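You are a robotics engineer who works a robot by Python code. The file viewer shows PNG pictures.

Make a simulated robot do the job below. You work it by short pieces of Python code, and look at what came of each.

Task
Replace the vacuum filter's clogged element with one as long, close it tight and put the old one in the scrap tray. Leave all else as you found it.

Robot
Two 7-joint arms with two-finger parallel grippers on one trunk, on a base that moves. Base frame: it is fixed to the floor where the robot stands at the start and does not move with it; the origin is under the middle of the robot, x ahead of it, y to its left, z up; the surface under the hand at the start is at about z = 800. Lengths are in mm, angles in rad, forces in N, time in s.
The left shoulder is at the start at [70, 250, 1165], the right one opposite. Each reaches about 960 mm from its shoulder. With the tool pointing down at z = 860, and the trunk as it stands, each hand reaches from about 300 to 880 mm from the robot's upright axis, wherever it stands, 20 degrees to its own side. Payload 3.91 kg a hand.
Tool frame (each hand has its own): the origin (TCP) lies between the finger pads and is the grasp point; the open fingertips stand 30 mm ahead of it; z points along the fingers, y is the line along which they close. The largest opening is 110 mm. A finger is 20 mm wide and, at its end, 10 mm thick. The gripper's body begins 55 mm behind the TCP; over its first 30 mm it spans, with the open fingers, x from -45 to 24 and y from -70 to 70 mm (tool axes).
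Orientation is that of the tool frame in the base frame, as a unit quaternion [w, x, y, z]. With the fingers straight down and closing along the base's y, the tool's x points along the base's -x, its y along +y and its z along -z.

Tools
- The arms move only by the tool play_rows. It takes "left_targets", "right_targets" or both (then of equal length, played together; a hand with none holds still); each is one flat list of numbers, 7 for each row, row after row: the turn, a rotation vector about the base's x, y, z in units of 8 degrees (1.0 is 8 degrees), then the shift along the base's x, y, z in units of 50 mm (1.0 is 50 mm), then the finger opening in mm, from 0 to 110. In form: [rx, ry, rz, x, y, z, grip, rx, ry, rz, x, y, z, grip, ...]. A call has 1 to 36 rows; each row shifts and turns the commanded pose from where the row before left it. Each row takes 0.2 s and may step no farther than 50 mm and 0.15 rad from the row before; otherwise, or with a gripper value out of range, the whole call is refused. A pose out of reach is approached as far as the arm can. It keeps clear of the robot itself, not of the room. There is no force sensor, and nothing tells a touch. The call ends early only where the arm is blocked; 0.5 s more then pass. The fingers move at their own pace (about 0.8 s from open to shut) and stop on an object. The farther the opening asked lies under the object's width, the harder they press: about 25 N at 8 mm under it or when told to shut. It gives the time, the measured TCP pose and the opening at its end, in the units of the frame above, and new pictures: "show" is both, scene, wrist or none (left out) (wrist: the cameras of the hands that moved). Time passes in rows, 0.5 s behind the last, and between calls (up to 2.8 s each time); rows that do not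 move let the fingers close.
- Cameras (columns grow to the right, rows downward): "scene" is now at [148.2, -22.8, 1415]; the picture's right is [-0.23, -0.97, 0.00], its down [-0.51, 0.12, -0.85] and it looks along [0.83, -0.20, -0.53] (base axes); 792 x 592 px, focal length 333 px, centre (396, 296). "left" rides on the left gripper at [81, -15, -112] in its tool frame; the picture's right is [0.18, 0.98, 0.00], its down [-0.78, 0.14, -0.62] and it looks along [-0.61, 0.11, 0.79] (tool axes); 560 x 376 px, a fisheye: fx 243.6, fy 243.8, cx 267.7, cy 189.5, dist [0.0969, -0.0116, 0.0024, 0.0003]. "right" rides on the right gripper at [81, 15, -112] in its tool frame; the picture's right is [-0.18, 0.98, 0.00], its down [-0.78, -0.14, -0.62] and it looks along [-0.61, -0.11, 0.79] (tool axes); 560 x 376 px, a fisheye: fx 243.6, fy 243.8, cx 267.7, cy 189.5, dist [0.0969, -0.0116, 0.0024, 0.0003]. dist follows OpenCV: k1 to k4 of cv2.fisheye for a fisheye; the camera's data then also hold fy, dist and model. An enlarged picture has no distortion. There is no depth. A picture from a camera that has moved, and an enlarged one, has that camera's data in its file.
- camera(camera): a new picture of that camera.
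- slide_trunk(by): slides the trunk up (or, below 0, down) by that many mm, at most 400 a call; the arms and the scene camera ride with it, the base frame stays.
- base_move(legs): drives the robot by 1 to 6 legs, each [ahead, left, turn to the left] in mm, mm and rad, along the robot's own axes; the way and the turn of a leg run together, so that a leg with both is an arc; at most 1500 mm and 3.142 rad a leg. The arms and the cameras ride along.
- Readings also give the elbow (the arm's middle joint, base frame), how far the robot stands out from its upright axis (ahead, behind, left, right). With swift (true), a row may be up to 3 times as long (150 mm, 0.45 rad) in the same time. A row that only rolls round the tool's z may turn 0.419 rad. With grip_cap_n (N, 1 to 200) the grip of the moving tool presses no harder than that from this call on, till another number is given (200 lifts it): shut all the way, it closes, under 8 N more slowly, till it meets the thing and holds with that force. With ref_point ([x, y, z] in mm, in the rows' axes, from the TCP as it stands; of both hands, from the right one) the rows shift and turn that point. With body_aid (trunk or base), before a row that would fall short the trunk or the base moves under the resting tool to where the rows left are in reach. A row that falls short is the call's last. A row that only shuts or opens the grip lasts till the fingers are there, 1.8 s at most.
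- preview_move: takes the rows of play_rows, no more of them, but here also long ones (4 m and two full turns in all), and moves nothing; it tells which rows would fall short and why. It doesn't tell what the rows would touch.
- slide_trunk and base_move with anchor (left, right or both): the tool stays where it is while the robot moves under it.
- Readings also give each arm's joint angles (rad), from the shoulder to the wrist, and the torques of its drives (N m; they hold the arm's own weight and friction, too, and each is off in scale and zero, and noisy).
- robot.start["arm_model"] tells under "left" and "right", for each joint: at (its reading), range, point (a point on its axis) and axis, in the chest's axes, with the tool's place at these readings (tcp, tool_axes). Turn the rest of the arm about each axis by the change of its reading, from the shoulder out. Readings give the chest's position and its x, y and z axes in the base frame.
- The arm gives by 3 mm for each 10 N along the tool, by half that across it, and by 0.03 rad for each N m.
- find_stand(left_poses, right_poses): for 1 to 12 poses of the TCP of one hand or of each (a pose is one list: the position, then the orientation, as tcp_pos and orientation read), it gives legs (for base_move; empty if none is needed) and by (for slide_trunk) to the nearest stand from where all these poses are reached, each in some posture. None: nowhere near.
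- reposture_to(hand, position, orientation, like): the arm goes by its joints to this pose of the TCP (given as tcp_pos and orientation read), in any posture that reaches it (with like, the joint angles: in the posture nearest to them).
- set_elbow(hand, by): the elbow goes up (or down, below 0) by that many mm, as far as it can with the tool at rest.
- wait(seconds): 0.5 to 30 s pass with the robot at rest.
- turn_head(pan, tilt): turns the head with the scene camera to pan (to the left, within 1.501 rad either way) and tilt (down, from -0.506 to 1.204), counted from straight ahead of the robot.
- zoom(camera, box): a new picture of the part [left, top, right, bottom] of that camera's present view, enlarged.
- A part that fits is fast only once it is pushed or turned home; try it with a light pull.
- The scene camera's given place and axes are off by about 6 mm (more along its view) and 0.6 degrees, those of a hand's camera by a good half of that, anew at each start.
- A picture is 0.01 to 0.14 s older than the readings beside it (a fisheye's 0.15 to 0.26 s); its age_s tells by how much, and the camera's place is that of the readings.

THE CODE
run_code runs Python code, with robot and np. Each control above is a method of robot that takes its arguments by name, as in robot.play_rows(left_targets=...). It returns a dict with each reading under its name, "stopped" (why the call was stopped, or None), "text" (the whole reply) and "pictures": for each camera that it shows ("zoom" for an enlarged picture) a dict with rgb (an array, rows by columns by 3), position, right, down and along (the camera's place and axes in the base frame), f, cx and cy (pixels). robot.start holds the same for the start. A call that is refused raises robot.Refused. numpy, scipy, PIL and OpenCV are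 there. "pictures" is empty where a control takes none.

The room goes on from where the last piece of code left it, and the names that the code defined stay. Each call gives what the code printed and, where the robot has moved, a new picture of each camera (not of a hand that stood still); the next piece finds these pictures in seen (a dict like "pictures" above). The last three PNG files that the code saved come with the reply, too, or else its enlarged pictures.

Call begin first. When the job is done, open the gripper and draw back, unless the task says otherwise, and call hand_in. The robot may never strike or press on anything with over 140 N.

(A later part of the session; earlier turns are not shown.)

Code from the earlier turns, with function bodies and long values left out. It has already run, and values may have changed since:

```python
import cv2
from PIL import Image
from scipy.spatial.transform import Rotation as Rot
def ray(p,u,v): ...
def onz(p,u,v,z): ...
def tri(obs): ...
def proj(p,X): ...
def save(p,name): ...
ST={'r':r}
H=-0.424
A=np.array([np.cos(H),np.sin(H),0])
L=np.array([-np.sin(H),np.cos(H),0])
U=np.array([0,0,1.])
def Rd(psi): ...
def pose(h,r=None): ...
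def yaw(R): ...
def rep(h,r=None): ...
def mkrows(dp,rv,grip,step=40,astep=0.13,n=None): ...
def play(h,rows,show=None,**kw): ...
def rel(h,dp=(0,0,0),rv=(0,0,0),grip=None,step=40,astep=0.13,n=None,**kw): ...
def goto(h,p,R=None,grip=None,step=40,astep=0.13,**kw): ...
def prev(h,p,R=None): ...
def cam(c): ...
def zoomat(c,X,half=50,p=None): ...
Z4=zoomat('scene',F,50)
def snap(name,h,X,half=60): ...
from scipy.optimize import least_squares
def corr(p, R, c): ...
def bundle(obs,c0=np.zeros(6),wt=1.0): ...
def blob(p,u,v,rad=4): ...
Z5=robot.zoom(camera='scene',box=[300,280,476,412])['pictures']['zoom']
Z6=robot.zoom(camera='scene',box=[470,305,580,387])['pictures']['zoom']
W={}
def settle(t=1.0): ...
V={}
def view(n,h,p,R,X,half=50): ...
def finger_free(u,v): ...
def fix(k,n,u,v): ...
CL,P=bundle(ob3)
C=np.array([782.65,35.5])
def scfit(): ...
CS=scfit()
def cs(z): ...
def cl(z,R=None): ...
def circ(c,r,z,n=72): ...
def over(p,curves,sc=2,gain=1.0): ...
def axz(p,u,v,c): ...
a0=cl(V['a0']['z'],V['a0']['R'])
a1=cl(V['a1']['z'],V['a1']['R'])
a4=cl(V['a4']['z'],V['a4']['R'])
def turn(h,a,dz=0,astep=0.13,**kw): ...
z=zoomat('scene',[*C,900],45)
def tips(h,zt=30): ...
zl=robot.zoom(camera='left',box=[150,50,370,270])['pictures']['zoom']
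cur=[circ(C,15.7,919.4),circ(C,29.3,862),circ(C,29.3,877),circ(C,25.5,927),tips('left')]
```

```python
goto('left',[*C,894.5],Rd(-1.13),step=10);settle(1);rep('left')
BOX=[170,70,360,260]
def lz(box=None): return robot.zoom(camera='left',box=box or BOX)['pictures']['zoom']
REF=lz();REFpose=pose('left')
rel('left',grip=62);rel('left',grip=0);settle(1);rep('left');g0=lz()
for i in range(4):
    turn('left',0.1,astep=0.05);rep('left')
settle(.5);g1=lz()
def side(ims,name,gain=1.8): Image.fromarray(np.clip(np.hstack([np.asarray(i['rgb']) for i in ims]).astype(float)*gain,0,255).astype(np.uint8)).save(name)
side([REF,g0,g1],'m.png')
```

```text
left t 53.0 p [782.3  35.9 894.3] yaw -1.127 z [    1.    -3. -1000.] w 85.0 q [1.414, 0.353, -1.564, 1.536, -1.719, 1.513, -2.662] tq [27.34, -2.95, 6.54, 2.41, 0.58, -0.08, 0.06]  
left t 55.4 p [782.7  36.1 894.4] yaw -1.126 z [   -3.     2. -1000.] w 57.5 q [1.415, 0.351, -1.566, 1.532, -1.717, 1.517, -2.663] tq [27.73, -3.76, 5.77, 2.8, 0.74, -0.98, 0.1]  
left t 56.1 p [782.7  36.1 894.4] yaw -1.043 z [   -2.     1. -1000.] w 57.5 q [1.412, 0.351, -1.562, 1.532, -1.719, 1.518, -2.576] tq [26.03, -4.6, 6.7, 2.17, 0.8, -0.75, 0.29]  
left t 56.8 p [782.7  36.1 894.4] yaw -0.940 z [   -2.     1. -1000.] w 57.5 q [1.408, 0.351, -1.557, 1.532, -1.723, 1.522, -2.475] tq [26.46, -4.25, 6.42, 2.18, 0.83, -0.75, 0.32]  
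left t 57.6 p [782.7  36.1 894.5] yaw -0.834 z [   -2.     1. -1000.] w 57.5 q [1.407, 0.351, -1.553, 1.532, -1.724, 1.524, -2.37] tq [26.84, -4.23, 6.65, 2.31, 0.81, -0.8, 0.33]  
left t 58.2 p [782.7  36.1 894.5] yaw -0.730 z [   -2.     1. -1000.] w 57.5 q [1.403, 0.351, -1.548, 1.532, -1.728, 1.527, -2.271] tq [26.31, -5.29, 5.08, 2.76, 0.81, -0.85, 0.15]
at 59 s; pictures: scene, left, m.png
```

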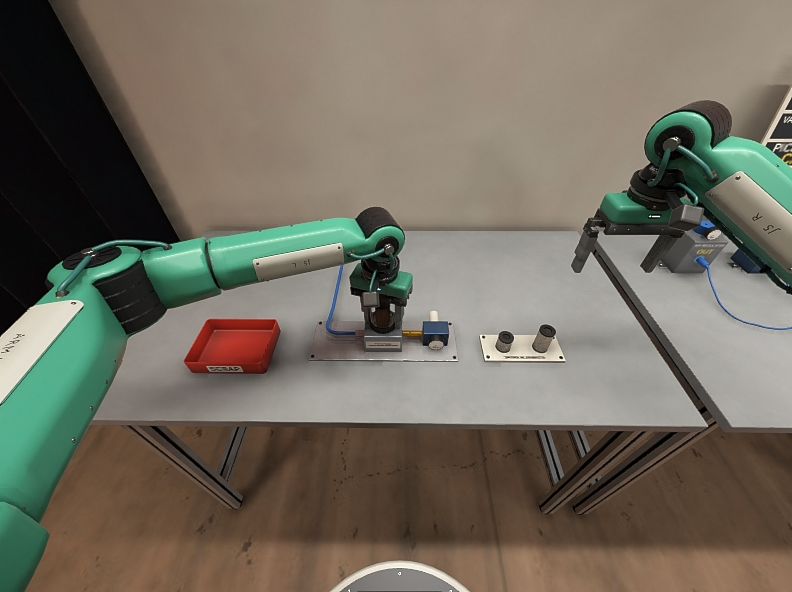

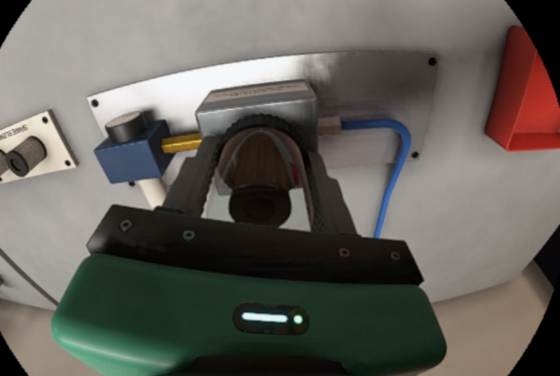

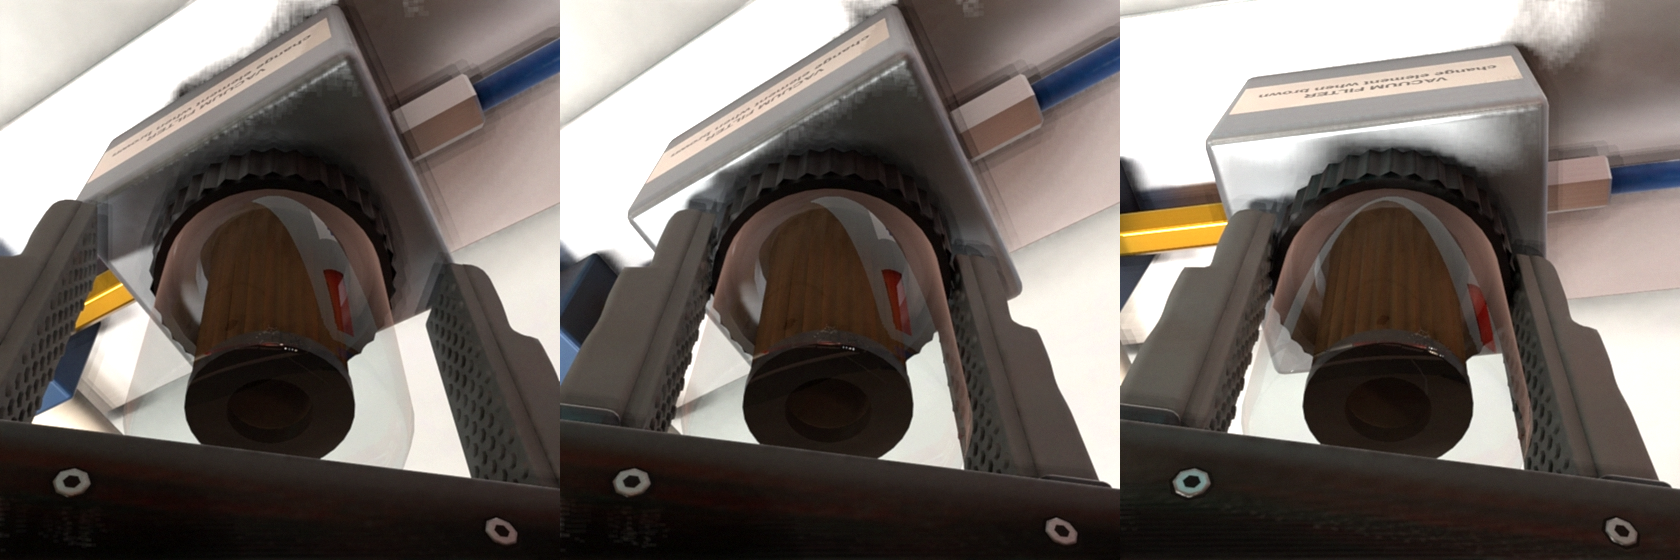

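```python
TOT=0.4
for i in range(4):
    turn('left',0.5,dz=0.1,astep=0.1);TOT+=.5;rep('left')
settle(.5);g2=lz();side([g1,g2],'m.png')
z=zoomat('scene',[*C,890],45)
```

```text
left t 60.2 p [782.7  36.1 894.7] yaw -0.231 z [   -2.    -2. -1000.] w 57.5 q [1.388, 0.351, -1.525, 1.534, -1.744, 1.543, -1.77] tq [26.7, -4.83, 6.31, 2.65, 0.63, -0.86, 0.14]  
left t 61.5 p [782.7  36.1 894.8] yaw 0.269 z [    0.    -2. -1000.] w 57.5 q [1.37, 0.351, -1.501, 1.536, -1.761, 1.559, -1.272] tq [27.08, -5.21, 5.7, 3.36, 0.62, -0.76, 0.11]  
left t 62.8 p [783.5  36.6 896. ] yaw 0.769 z [    2.    -4. -1000.] w 57.5 q [1.351, 0.349, -1.475, 1.536, -1.782, 1.578, -0.775] tq [25.57, -4.54, 5.86, 2.75, 0.65, -1.05, 0.2]  
left t 64.1 p [783.5  36.6 896.1] yaw 1.271 z [    3.    -0. -1000.] w 57.5 q [1.33, 0.346, -1.445, 1.536, -1.805, 1.6, -0.279] tq [25.9, -5.28, 5.65, 2.94, 0.57, -1.05, 0.18]
at 65 s; pictures: scene, left, m.png
```

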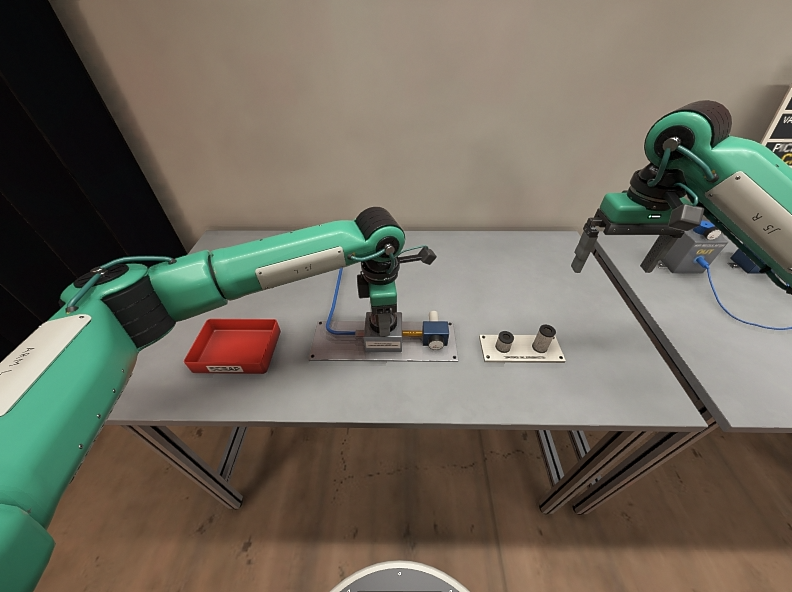

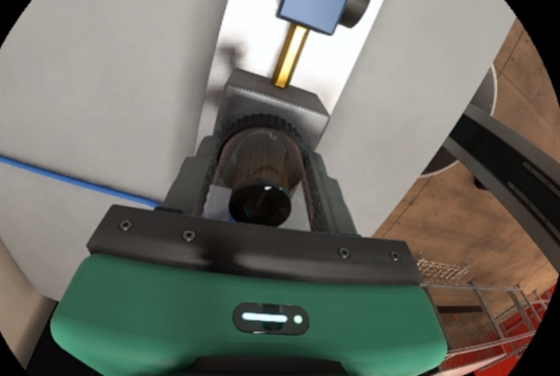

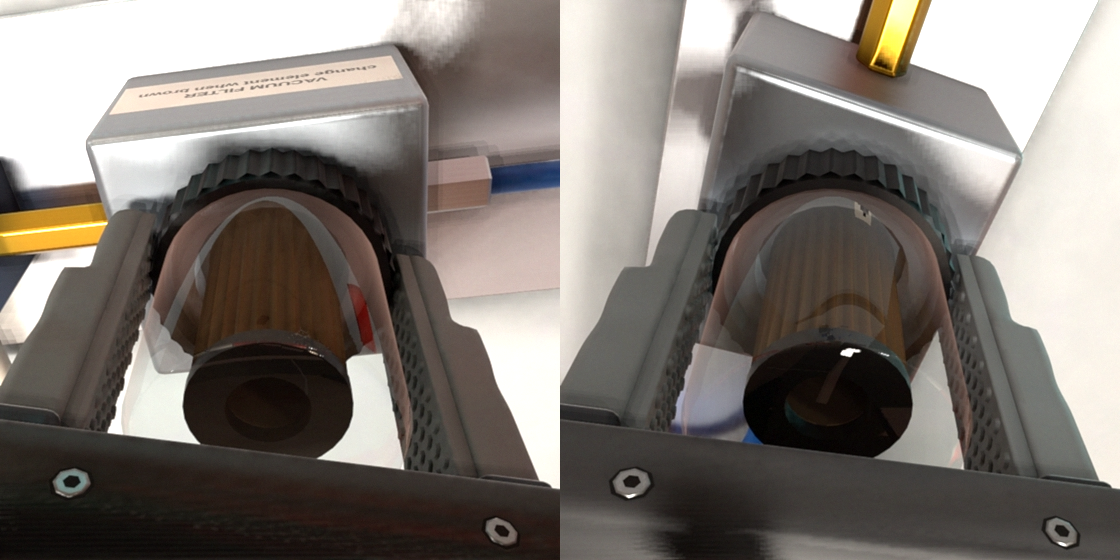

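```python
for i in range(6):
    turn('left',0.48,dz=0.25,astep=0.1);TOT+=.48;rep('left')
settle(.5);g3=lz();side([g2,g3],'m.png');print(TOT)
z=zoomat('scene',[*C,890],45);save(z,'a.png')
```

```text
left t 65.9 p [783.5  36.5 896.3] yaw 1.755 z [    3.     0. -1000.] w 57.5 q [1.307, 0.342, -1.414, 1.534, -1.827, 1.625, 0.199] tq [25.34, -5.86, 5.13, 4.11, 0.81, -0.97, 0.0]  
left t 67.2 p [783.5  36.5 896.5] yaw 2.226 z [   -2.     1. -1000.] w 57.5 q [1.283, 0.339, -1.379, 1.534, -1.85, 1.651, 0.665] tq [26.65, -5.03, 6.55, 4.39, 0.65, -0.75, 0.04]  
left t 68.6 p [782.8  36.4 896. ] yaw 2.710 z [   -2.     0. -1000.] w 57.5 q [1.257, 0.333, -1.34, 1.534, -1.876, 1.677, 1.141] tq [25.81, -5.41, 5.88, 4.23, 0.8, -0.82, 0.07]  
left t 70.0 p [782.8  36.5 896.2] yaw -3.092 z [   -2.    -0. -1000.] w 57.5 q [1.227, 0.326, -1.3, 1.536, -1.906, 1.705, 1.613] tq [26.88, -6.63, 6.29, 5.62, 0.7, -0.81, 0.17]  
left t 71.3 p [782.8  36.5 896.3] yaw -2.618 z [   -1.     2. -1000.] w 57.5 q [1.183, 0.314, -1.237, 1.536, -1.955, 1.749, 2.07] tq [26.99, -5.55, 6.36, 6.21, 0.59, -0.67, 0.19]  
left t 72.8 p [782.7  36.5 896.5] yaw -2.131 z [    0.     0. -1000.] w 57.5 q [1.148, 0.3, -1.187, 1.536, -1.997, 1.787, 2.539] tq [26.45, -6.6, 6.16, 6.65, 0.88, -0.91, 0.12]  
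5.280000000000001
at 73 s; pictures: scene, left, m.png, a.png
```

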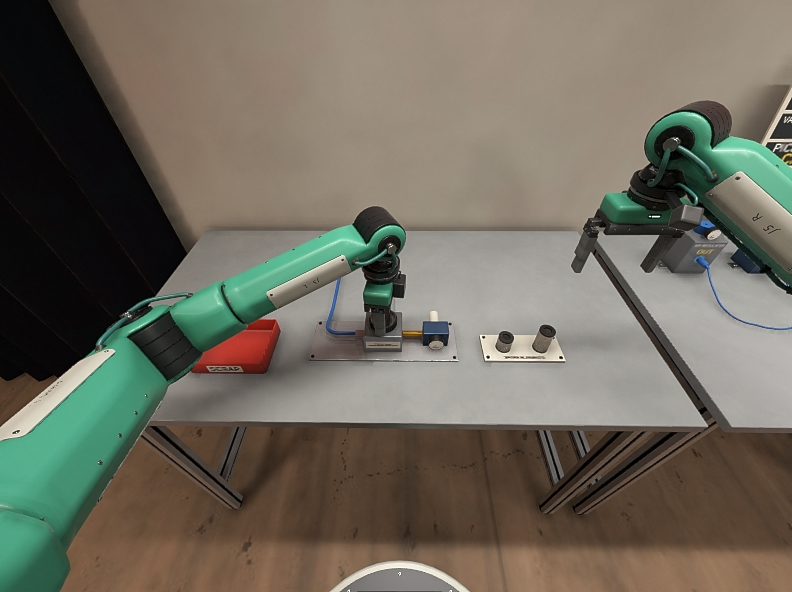

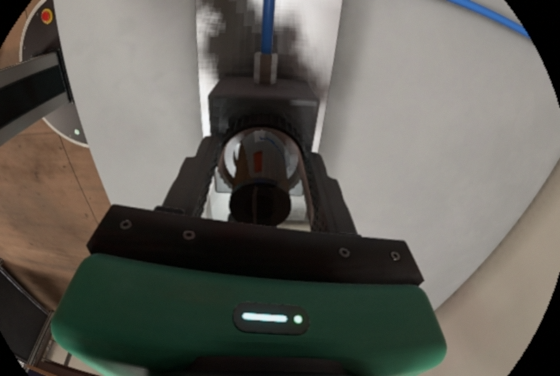

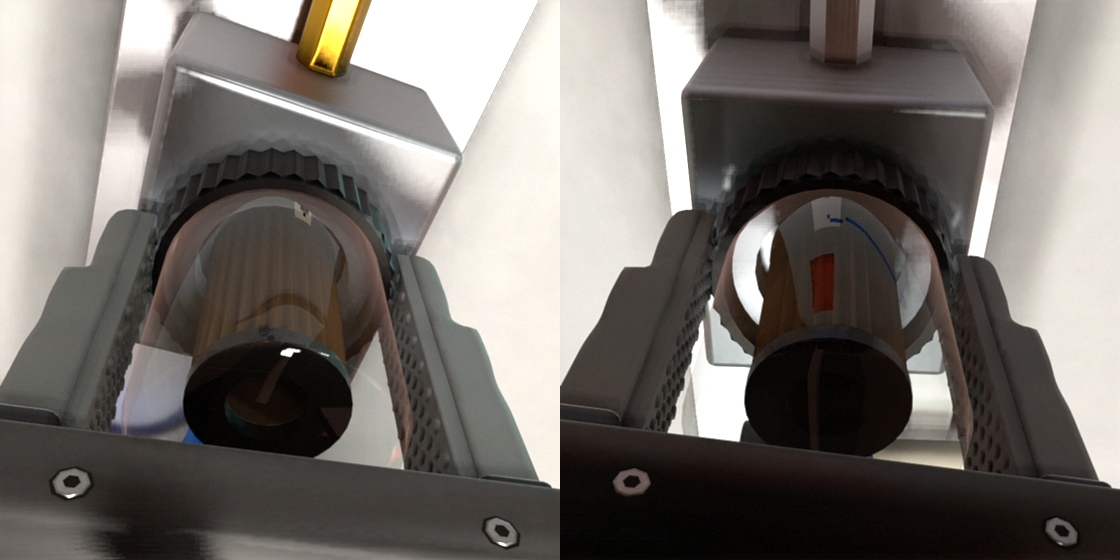

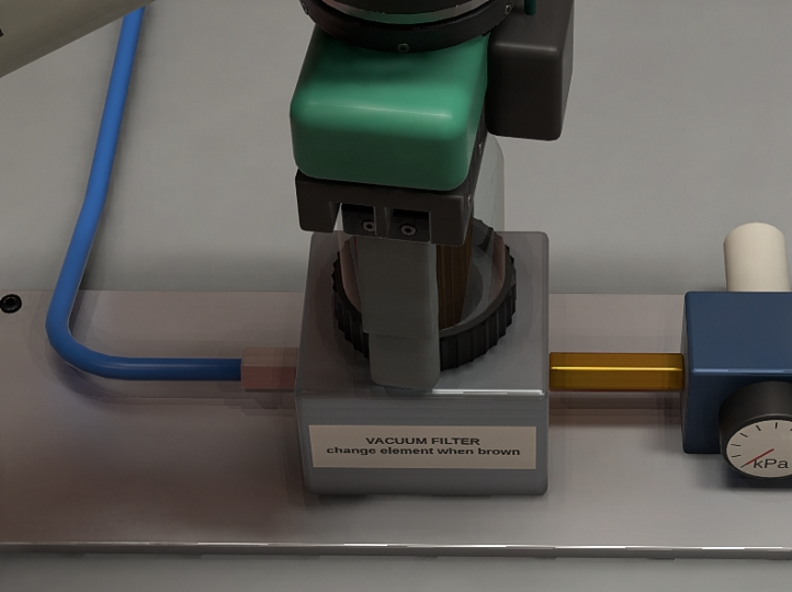

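```python
print(ST['r']['left_elbow'])
rel('left',(0,0,2.5),n=2);settle(.5);rep('left');g4=lz();side([g3,g4],'m.png')
```

```text
[745.8, 401.9, 1019.2]
left t 74.4 p [782.7  36.5 896.5] yaw -2.131 z [    2.     1. -1000.] w 57.5 q [1.148, 0.3, -1.187, 1.538, -1.998, 1.789, 2.543] tq [30.14, -6.73, 7.15, 7.63, 1.02, -0.72, 0.24]
at 74 s; pictures: scene, m.png
```

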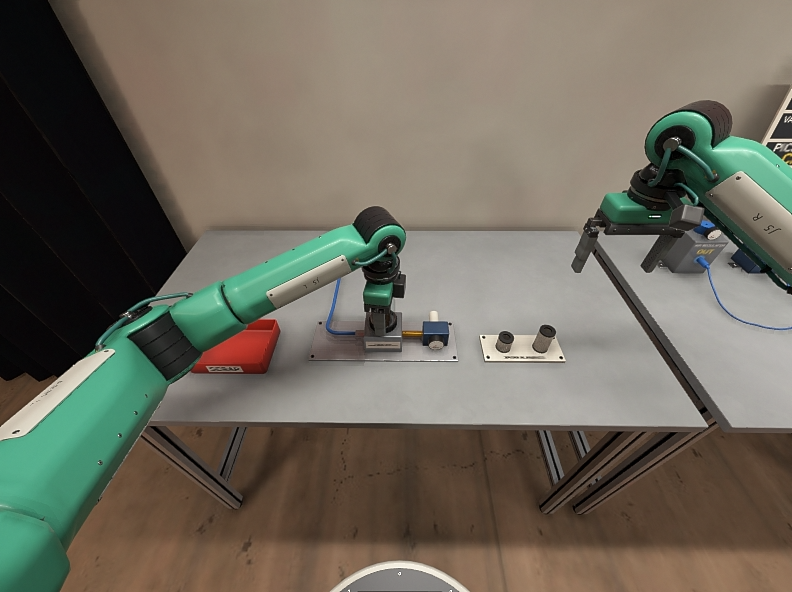

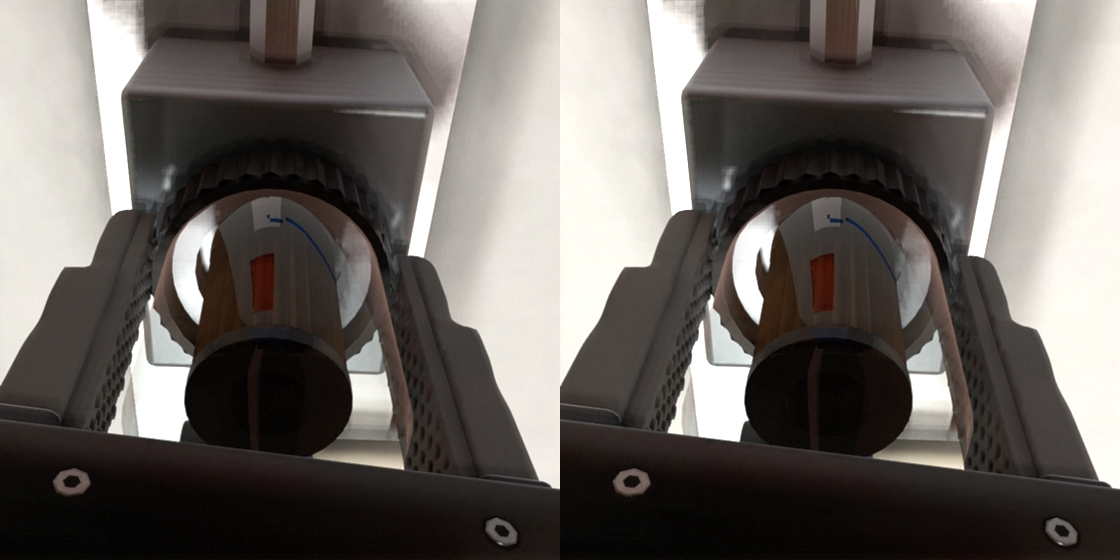

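```python
rel('left',(0,0,-2.5),n=1)
rel('left',grip=80);rep('left')
turn('left',-5.25,astep=0.3);rep('left');print(ST['r']['left_elbow'])
ST['r']=robot.set_elbow(hand='left',by=1110-ST['r']['left_elbow'][2]);settle(.5);rep('left');print(ST['r']['left_elbow'])
```

```text
left t 75.6 p [780.9  35.3 897.5] yaw -2.131 z [    1.     3. -1000.] w 79.8 q [1.15, 0.298, -1.187, 1.534, -1.997, 1.791, 2.541] tq [27.02, -2.79, 5.77, 4.81, 0.65, -0.16, 0.19]  
left t 79.6 p [783.2  35.2 897.2] yaw -1.097 z [    2.     3. -1000.] w 79.8 q [1.426, 0.349, -1.574, 1.532, -1.709, 1.515, -2.63] tq [27.14, -2.45, 5.91, 2.22, 0.67, -0.02, 0.18]  
[773.4, 408.1, 1114.1]
left t 80.5 p [783.1  35.1 897.3] yaw -1.097 z [    3.     5. -1000.] w 79.8 q [1.426, 0.349, -1.574, 1.532, -1.71, 1.515, -2.627] tq [26.84, -3.3, 5.71, 2.36, 0.7, -0.17, 0.06]  
[770.2, 408.2, 1113.8]
at 81 s; pictures: scene, left
```

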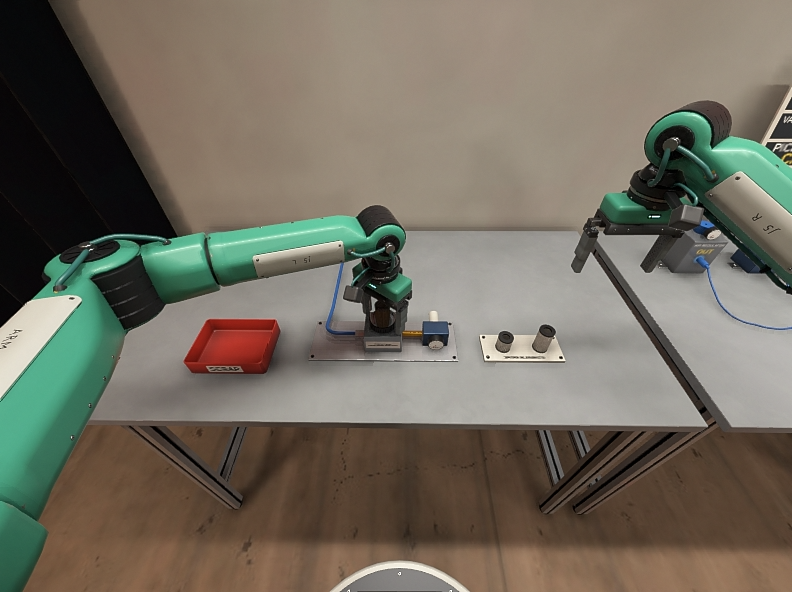

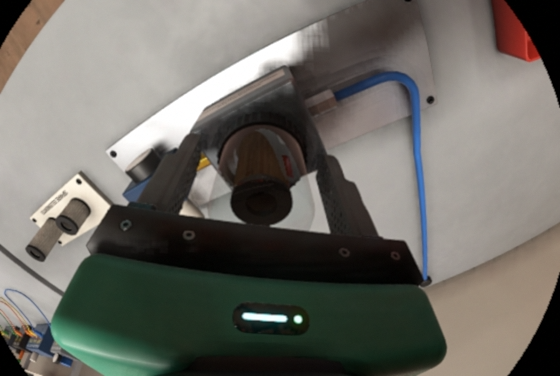

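```python
rel('left',(0.5,1.0,-0.5),grip=62);rel('left',grip=0);settle(.5);rep('left')
rel('left',(0,0,1.0));rep('left')
for i in range(11):
    turn('left',0.48,dz=0.2,astep=0.1);TOT+=.48;rep('left')
settle(.5);g5=lz();side([g4,g5],'m.png');print(TOT)
z=zoomat('scene',[*C,890],45);save(z,'a.png')
```

```text
left t 82.8 p [782.7  35.1 896.7] yaw -1.096 z [   -3.     2. -1000.] w 56.9 q [1.424, 0.351, -1.573, 1.532, -1.709, 1.513, -2.63] tq [26.08, -2.54, 4.6, 2.28, 0.44, -0.08, 0.08]  
left t 83.1 p [782.7  35.  896.7] yaw -1.096 z [   -3.     2. -1000.] w 56.9 q [1.424, 0.351, -1.573, 1.532, -1.707, 1.513, -2.63] tq [28.53, -1.54, 6.74, 2.41, 0.64, 0.11, 0.18]  
left t 85.0 p [782.9  35.2 896.9] yaw -0.620 z [   -2.     1. -1000.] w 56.9 q [1.41, 0.353, -1.553, 1.534, -1.719, 1.525, -2.157] tq [31.58, -2.23, 6.81, 3.15, 0.54, 0.14, 0.16]  
left t 86.4 p [783.   35.4 897. ] yaw -0.134 z [   -4.     0. -1000.] w 56.6 q [1.396, 0.353, -1.532, 1.536, -1.733, 1.539, -1.674] tq [30.6, -2.33, 8.6, 2.78, 0.4, -0.11, 0.22]  
left t 87.7 p [782.9  35.6 897.2] yaw 0.339 z [   -2.    -2. -1000.] w 56.6 q [1.379, 0.354, -1.51, 1.538, -1.751, 1.555, -1.201] tq [31.19, -1.31, 7.9, 3.03, 0.44, -0.16, 0.14]  
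left t 89.0 p [783.5  36.3 897.3] yaw 0.819 z [   -1.    -3. -1000.] w 56.6 q [1.347, 0.353, -1.468, 1.539, -1.784, 1.581, -0.726] tq [30.14, -2.3, 7.65, 3.11, 0.31, -0.1, 0.14]  
left t 90.3 p [783.3  36.4 897.5] yaw 1.301 z [    1.    -4. -1000.] w 56.6 q [1.326, 0.349, -1.44, 1.539, -1.805, 1.602, -0.25] tq [28.27, -2.87, 7.32, 2.71, 0.26, -0.26, 0.15]  
left t 91.6 p [783.1  36.4 897.6] yaw 1.781 z [    2.    -4. -1000.] w 56.6 q [1.306, 0.347, -1.408, 1.541, -1.827, 1.625, 0.227] tq [27.86, -2.81, 6.32, 2.87, 0.38, -0.07, 0.08]  
left t 92.9 p [783.1  36.2 897.8] yaw 2.259 z [   -4.     2. -1000.] w 56.6 q [1.281, 0.339, -1.375, 1.534, -1.848, 1.655, 0.695] tq [29.0, -2.48, 6.62, 2.8, 0.0, -0.52, 0.01]  
left t 94.3 p [781.4  37.3 897.4] yaw 2.741 z [   -4.     1. -1000.] w 56.6 q [1.255, 0.333, -1.337, 1.536, -1.876, 1.679, 1.168] tq [29.36, -3.48, 6.19, 2.97, -0.04, -0.52, 0.01]  
left t 95.7 p [781.4  37.2 897.6] yaw -3.066 z [   -4.    -0. -1000.] w 56.6 q [1.225, 0.328, -1.295, 1.536, -1.904, 1.707, 1.639] tq [28.07, -2.37, 6.95, 5.0, 0.32, -0.21, 0.12]  
left t 97.1 p [781.4  37.  897.7] yaw -2.580 z [    0.     0. -1000.] w 56.6 q [1.196, 0.318, -1.251, 1.538, -1.943, 1.74, 2.114] tq [27.5, -2.46, 6.38, 6.5, 0.4, -0.14, -0.1]  
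left t 98.9 p [781.5  36.9 897.9] yaw -2.099 z [    2.     1. -1000.] w 56.6 q [1.161, 0.305, -1.203, 1.536, -1.983, 1.775, 2.578] tq [26.88, -2.88, 5.02, 4.86, 0.63, -0.15, 0.1]  
10.560000000000006
at 99 s; pictures: scene, left, m.png, a.png
```

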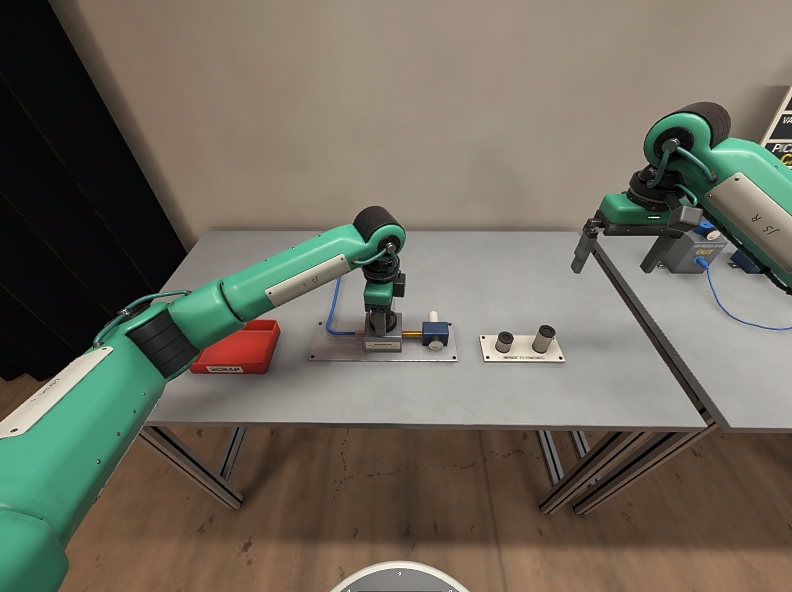

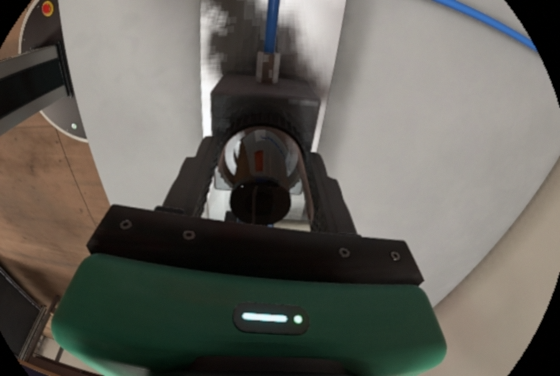

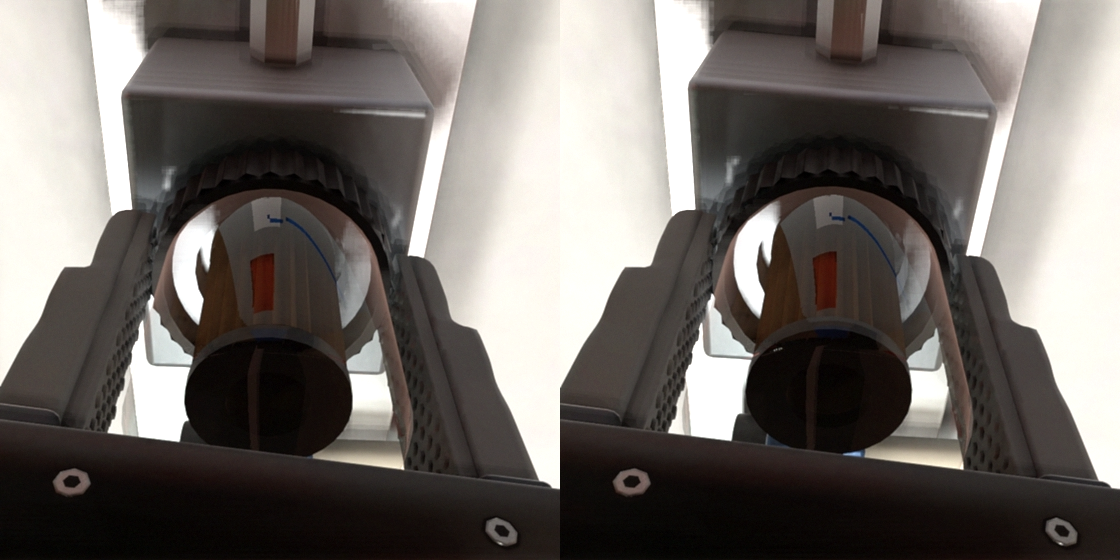

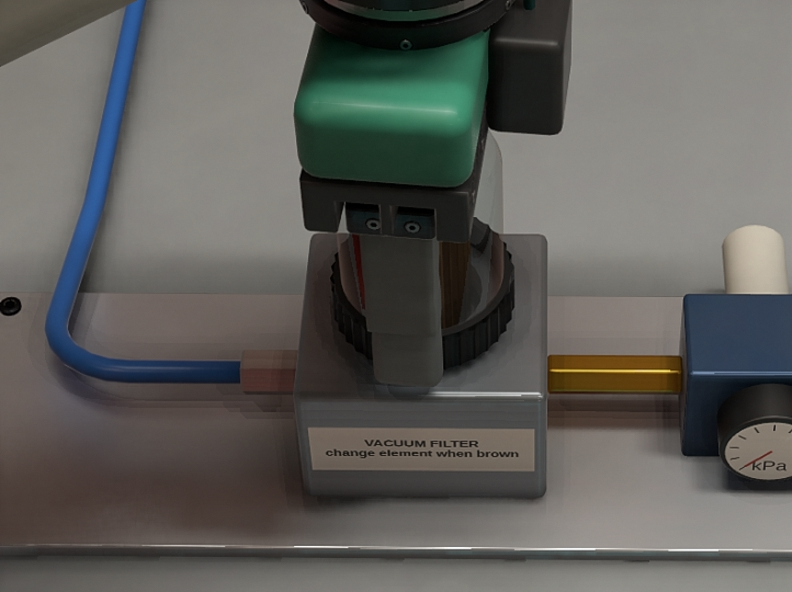

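```python
rel('left',(0,0,2.5),n=2);settle(.5);rep('left');g6=lz();side([g5,g6],'m.png')
```

```text
left t 100.6 p [781.5  36.9 897.9] yaw -2.099 z [    2.     1. -1000.] w 56.6 q [1.161, 0.305, -1.203, 1.538, -1.981, 1.777, 2.578] tq [28.97, -3.55, 7.16, 6.07, 0.47, 0.15, 0.14]
at 101 s; pictures: scene, m.png
```

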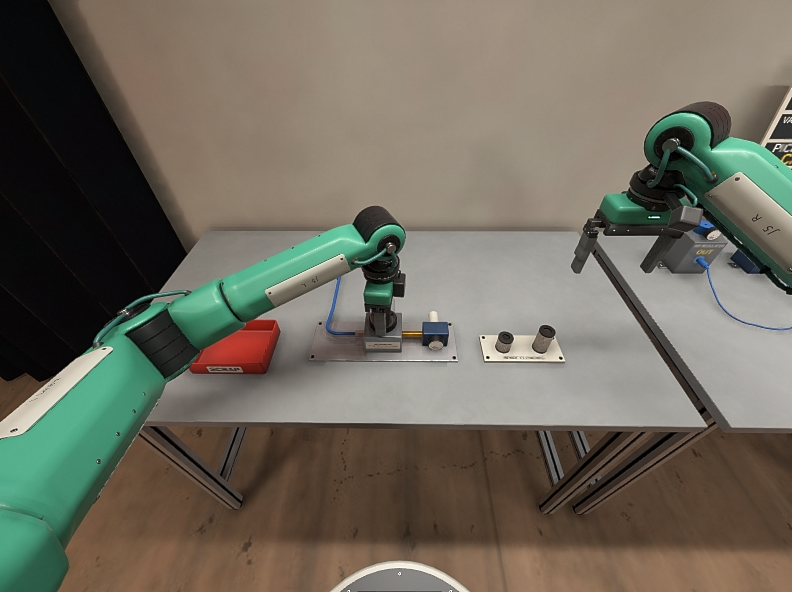

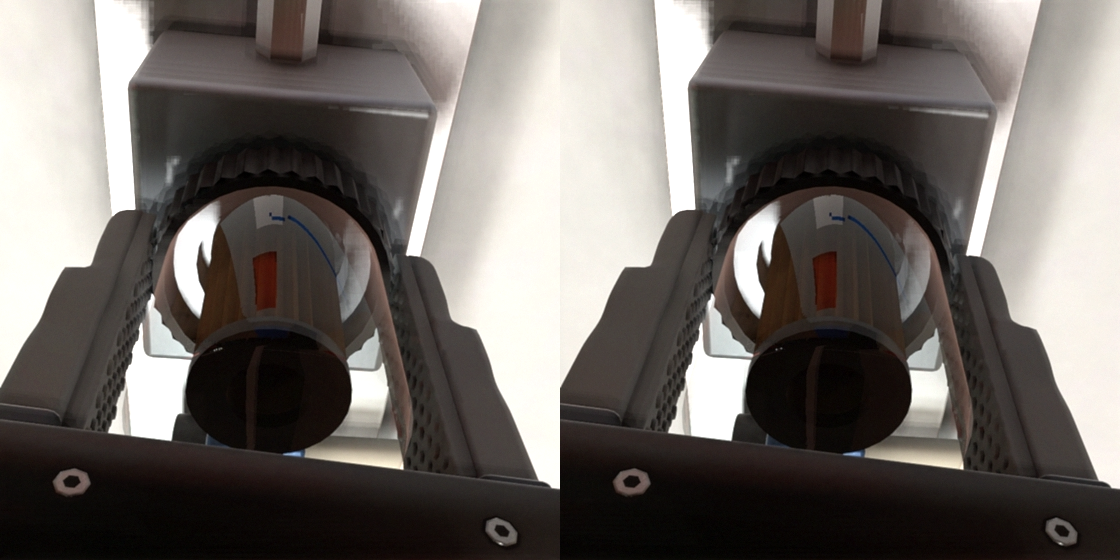

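```python
rel('left',(0,0,-2.5),n=1)
rel('left',grip=80);rep('left')
turn('left',-5.25,astep=0.3);settle(.5);rep('left');print(ST['r']['left_elbow'])
goto('left',[782.8,36.0,898],Rd(-1.1),grip=62);settle(.5);rep('left')
rel('left',grip=0);settle(.5);rep('left')
for i in range(11):
    turn('left',0.48,dz=0.25,astep=0.1);TOT+=.48;rep('left')
settle(.5);g7=lz();side([g6,g7],'m.png');print(TOT)
rel('left',(0,0,2.5),n=2);settle(.5);rep('left')
z=zoomat('scene',[*C,890],45);save(z,'a.png')
```

```text
left t 101.8 p [783.2  36.9 898.3] yaw -2.099 z [    1.     3. -1000.] w 80.0 q [1.161, 0.304, -1.204, 1.534, -1.983, 1.775, 2.576] tq [25.8, -3.92, 4.69, 5.92, 0.54, 0.04, 0.15]  
left t 106.4 p [782.2  36.3 897.6] yaw -1.066 z [   -4.     0. -1000.] w 80.0 q [1.422, 0.353, -1.569, 1.534, -1.709, 1.513, -2.602] tq [26.78, -2.06, 6.21, 2.38, 0.7, -0.05, 0.16]  
[773.4, 410.3, 1115.6]
left t 107.5 p [782.2  35.1 898.4] yaw -1.101 z [    6.    -1. -1000.] w 62.1 q [1.424, 0.353, -1.573, 1.536, -1.714, 1.51, -2.634] tq [27.21, -3.45, 5.76, 2.04, 0.6, -0.2, 0.16]  
left t 108.9 p [783.   34.6 898.3] yaw -1.104 z [    2.    -4. -1000.] w 56.2 q [1.424, 0.351, -1.571, 1.534, -1.712, 1.51, -2.637] tq [28.04, -1.91, 5.66, 0.43, 0.0, -0.41, 0.05]  
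left t 110.3 p [783.3  34.9 898.5] yaw -0.620 z [    3.    -3. -1000.] w 56.2 q [1.41, 0.353, -1.552, 1.536, -1.726, 1.525, -2.155] tq [26.99, -2.74, 5.51, 1.25, 0.43, 0.15, 0.12]  
left t 112.1 p [784.2  37.7 897.9] yaw -0.140 z [    2.    -0. -1000.] w 56.2 q [1.396, 0.353, -1.531, 1.536, -1.74, 1.541, -1.681] tq [30.71, -4.37, 8.12, 3.04, 0.66, -0.83, 0.15]  
left t 113.5 p [784.2  38.2 898.1] yaw 0.339 z [    4.     3. -1000.] w 56.2 q [1.379, 0.351, -1.508, 1.536, -1.756, 1.56, -1.201] tq [30.0, -4.18, 7.73, 2.85, 0.31, -0.99, 0.08]  
left t 114.8 p [783.5  37.  899.3] yaw 0.819 z [    0.     4. -1000.] w 56.2 q [1.361, 0.349, -1.484, 1.536, -1.772, 1.58, -0.723] tq [31.07, -4.58, 8.35, 2.52, -0.27, -1.1, 0.02]  
left t 116.1 p [784.8  34.4 902.9] yaw 1.300 z [   -2.     6. -1000.] w 56.2 q [1.347, 0.344, -1.454, 1.529, -1.784, 1.606, -0.251] tq [26.2, -4.66, 6.93, 3.29, 0.76, -1.1, 0.22]  
left t 118.1 p [782.5  35.  900.4] yaw 1.779 z [   -0.     3. -1000.] w 56.2 q [1.325, 0.344, -1.426, 1.534, -1.808, 1.621, 0.227] tq [27.16, -2.55, 5.59, 2.8, 0.48, -0.23, 0.1]  
left t 119.5 p [783.1  36.7 902.3] yaw 2.257 z [   -4.     2. -1000.] w 56.2 q [1.293, 0.339, -1.377, 1.532, -1.836, 1.656, 0.695] tq [26.84, -4.09, 5.9, 2.39, 0.07, -0.64, 0.03]  
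left t 121.0 p [783.1  36.6 902.7] yaw 2.741 z [  -12.     2. -1000.] w 56.2 q [1.267, 0.333, -1.339, 1.531, -1.859, 1.682, 1.166] tq [28.62, -2.43, 5.57, 3.39, 0.02, -0.84, 0.13]  
left t 122.4 p [783.6  36.6 902.9] yaw -3.064 z [   -8.    -4. -1000.] w 56.2 q [1.239, 0.33, -1.299, 1.536, -1.89, 1.707, 1.639] tq [28.43, -2.62, 6.4, 3.2, -0.04, -0.81, 0.22]  
left t 123.8 p [783.7  36.1 903.3] yaw -2.584 z [   -2.    -1. -1000.] w 56.2 q [1.21, 0.321, -1.255, 1.538, -1.925, 1.738, 2.108] tq [27.09, -3.97, 5.25, 3.8, 0.37, -0.39, 0.04]  
left t 125.2 p [783.1  35.7 904.5] yaw -2.102 z [    3.    -1. -1000.] w 56.2 q [1.178, 0.307, -1.21, 1.538, -1.969, 1.775, 2.578] tq [27.36, -4.23, 4.91, 5.49, 0.63, -0.18, -0.01]  
15.84000000000001
left t 126.8 p [784.   35.9 906. ] yaw -2.108 z [    5.    -2. -1000.] w 56.2 q [1.18, 0.307, -1.208, 1.539, -1.965, 1.777, 2.578] tq [26.64, -3.36, 4.99, 4.64, 0.49, -0.13, 0.03]
at 127 s; pictures: scene, left, m.png, a.png
```

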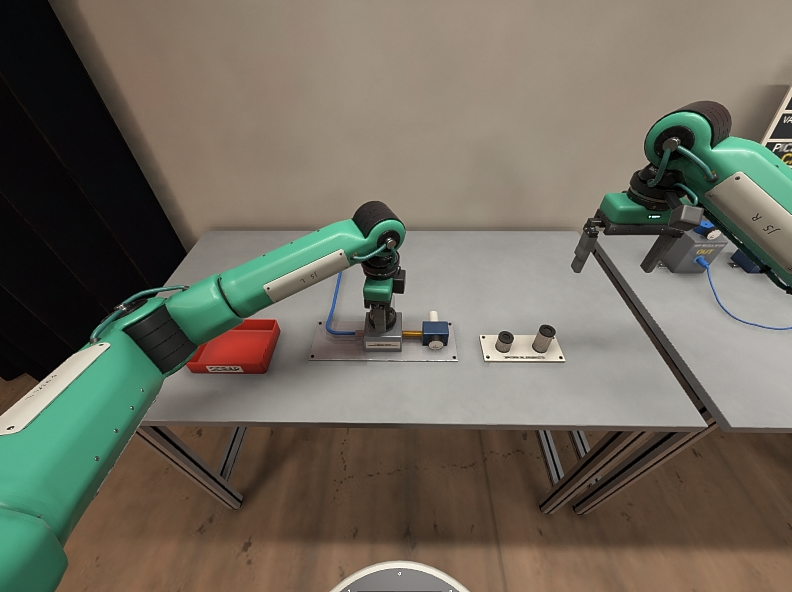

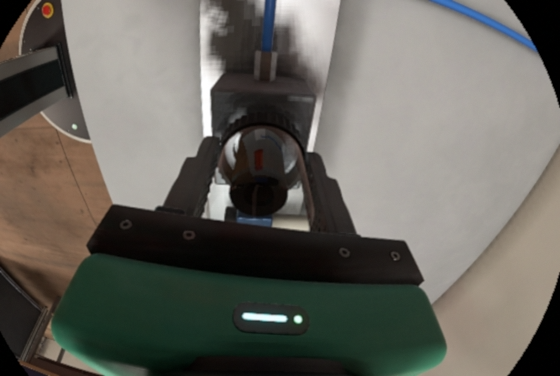

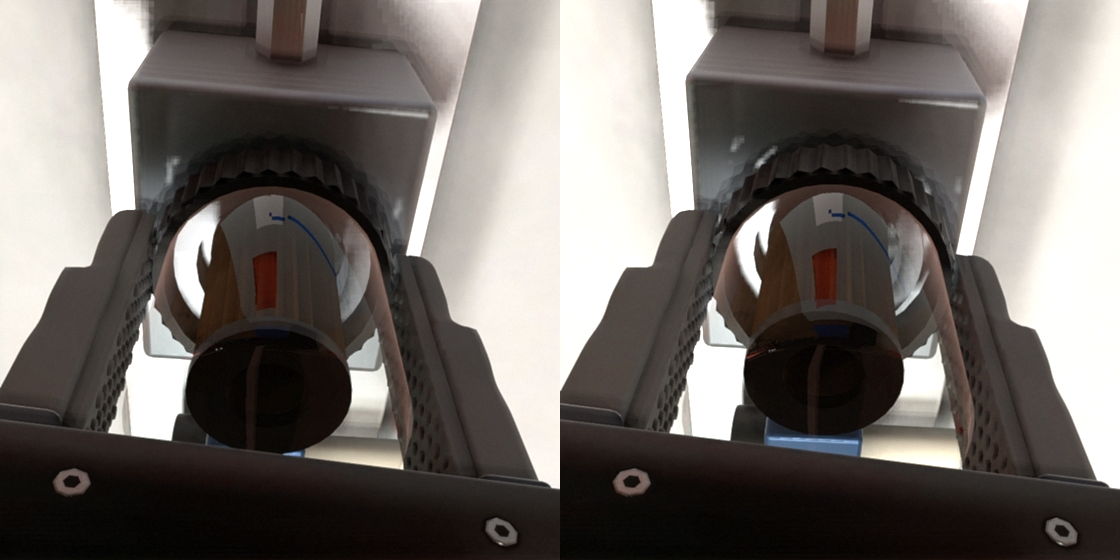

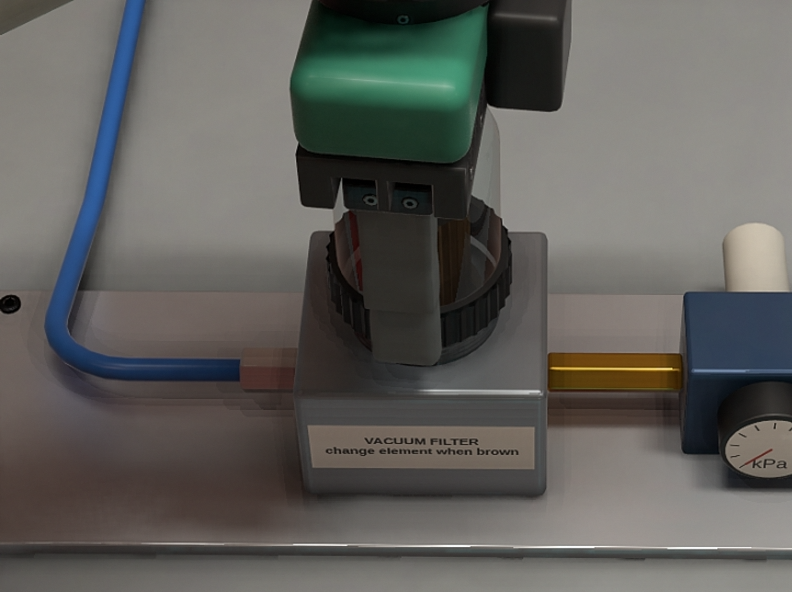

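```python
rel('left',(-0.7,0,12),step=4);rep('left')
rel('left',(0,0,70),step=10);settle(1);rep('left')
g8=lz([170,40,360,230]);save(g8,'b.png')
z=zoomat('scene',[*C,920],55);save(z,'a.png')
```

```text
left t 128.0 p [784.   35.4 918.8] yaw -2.103 z [    4.    -2. -1000.] w 56.2 q [1.196, 0.307, -1.199, 1.546, -1.951, 1.796, 2.583] tq [27.77, -4.38, 5.79, 4.41, 0.73, -0.17, -0.05]  
left t 130.9 p [783.5  35.2 988.2] yaw -2.108 z [    4.     0. -1000.] w 56.2 q [1.393, 0.332, -1.29, 1.559, -1.754, 1.785, 2.641] tq [27.12, -3.41, 5.84, 2.37, 0.69, -0.05, -0.02]
at 131 s; pictures: scene, left, b.png, a.png
```

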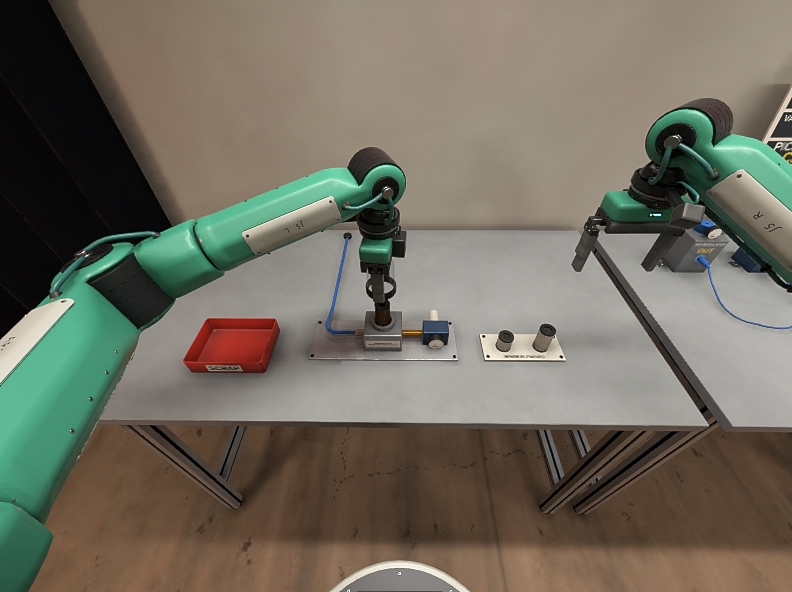

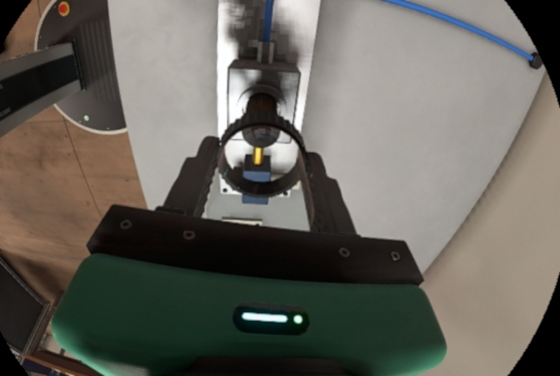

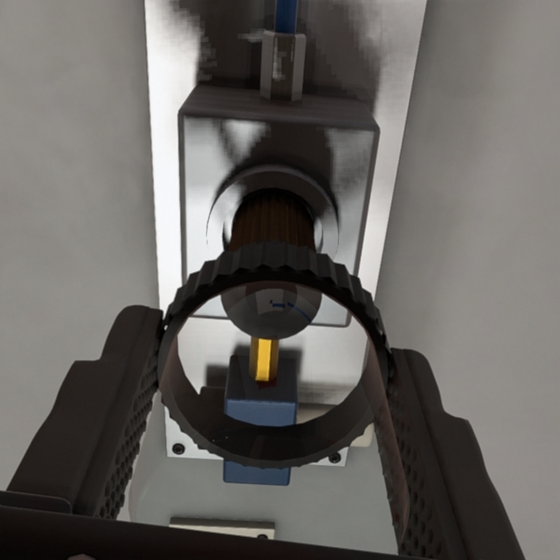

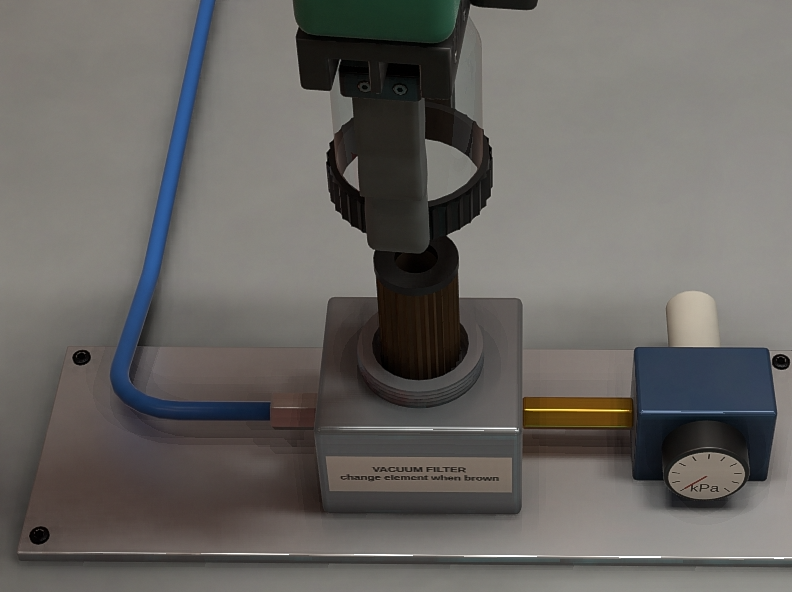

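```python
def AL(a,l,z): return a*A+l*L+z*U
B=AL(812,370,0)
prev('left',B+U*833,Rd(H+np.pi))
goto('left',B+U*990,Rd(H+np.pi),step=25);rep('left')
goto('left',B+U*850,Rd(H+np.pi),step=20);settle(1);rep('left');print(ST['r']['left_elbow'])
z=zoomat('scene',B+U*850,55);save(z,'a.png')
```

```text
every row is in reach
left t 133.6 p [891.1   2.3 988.5] yaw 2.724 z [   -7.     6. -1000.] w 56.2 q [1.492, 0.211, -1.372, 1.089, -1.723, 1.698, 0.864] tq [31.28, -2.41, 4.61, 2.91, 0.48, -0.19, 0.18]  
left t 136.5 p [894.    5.  850.8] yaw 2.716 z [    3.    -5. -1000.] w 56.2 q [1.325, 0.199, -1.45, 1.035, -1.819, 1.499, 0.826] tq [30.62, -3.25, 4.79, 3.28, 0.63, -0.21, 0.0]  
[753.8, 350.8, 1071.0]
at 136 s; pictures: scene, left, a.png
```

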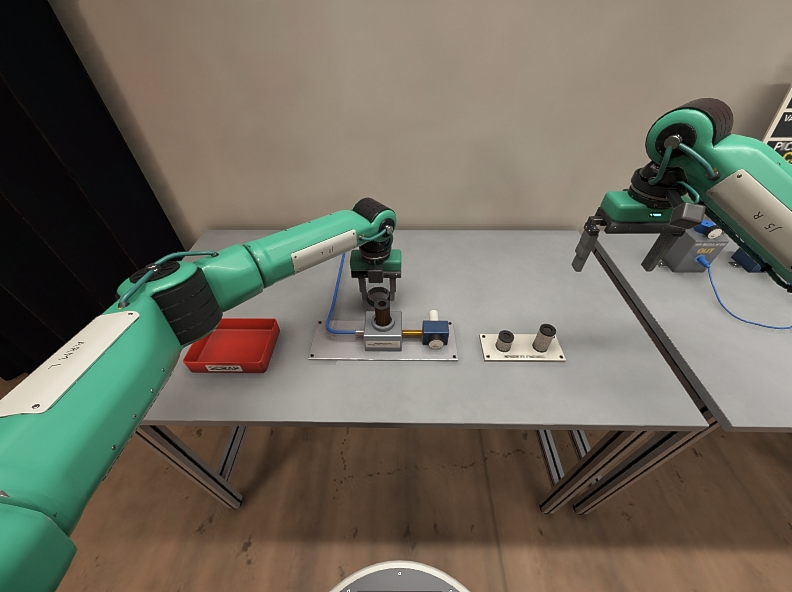

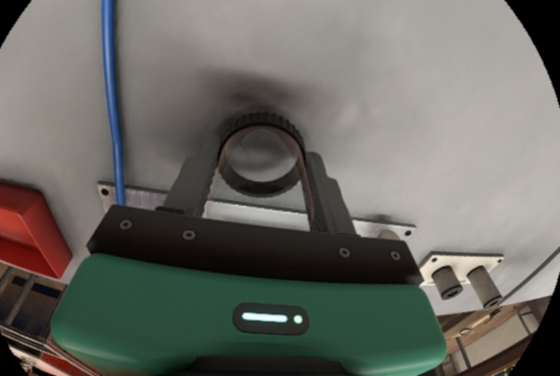

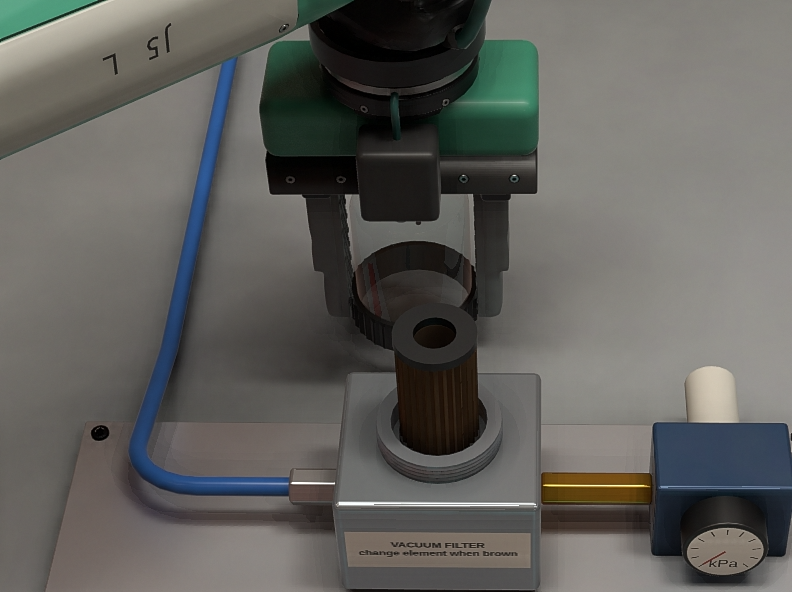

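```python
rel('left',(0,0,-12),step=5);rep('left')
for i in range(7):
    z0=pose('left')[0][2]
    rel('left',(0,0,-1.5));settle(.5);rep('left')
    if ST['r']['left_joint torques'][0]<27.3: break
```

```text
left t 137.5 p [892.6   4.4 840.3] yaw 2.716 z [    3.    -5. -1000.] w 56.2 q [1.311, 0.197, -1.457, 1.026, -1.826, 1.482, 0.822] tq [31.63, -3.88, 4.05, 2.98, 0.53, -0.33, 0.02]  
left t 138.5 p [893.1   3.7 837.3] yaw 2.716 z [    3.    -5. -1000.] w 56.2 q [1.309, 0.194, -1.459, 1.021, -1.827, 1.48, 0.82] tq [31.28, -3.01, 4.28, 3.39, 0.57, -0.07, 0.05]  
left t 139.5 p [894.3   3.9 835.9] yaw 2.716 z [    3.    -5. -1000.] w 56.2 q [1.307, 0.194, -1.459, 1.019, -1.827, 1.478, 0.819] tq [29.69, -3.16, 4.35, 2.91, 0.52, -0.09, -0.05]  
left t 140.5 p [893.8   4.4 835. ] yaw 2.716 z [    3.    -5. -1000.] w 56.2 q [1.306, 0.192, -1.459, 1.014, -1.827, 1.477, 0.817] tq [28.98, -3.26, 3.97, 3.39, 0.36, -0.19, 0.07]  
left t 141.5 p [893.8   4.4 834.9] yaw 2.716 z [   -0.    -2. -1000.] w 56.2 q [1.306, 0.19, -1.459, 1.011, -1.826, 1.478, 0.813] tq [26.86, -3.27, 3.23, 2.84, 0.47, -0.32, 0.1]
at 142 s; pictures: scene, left
```

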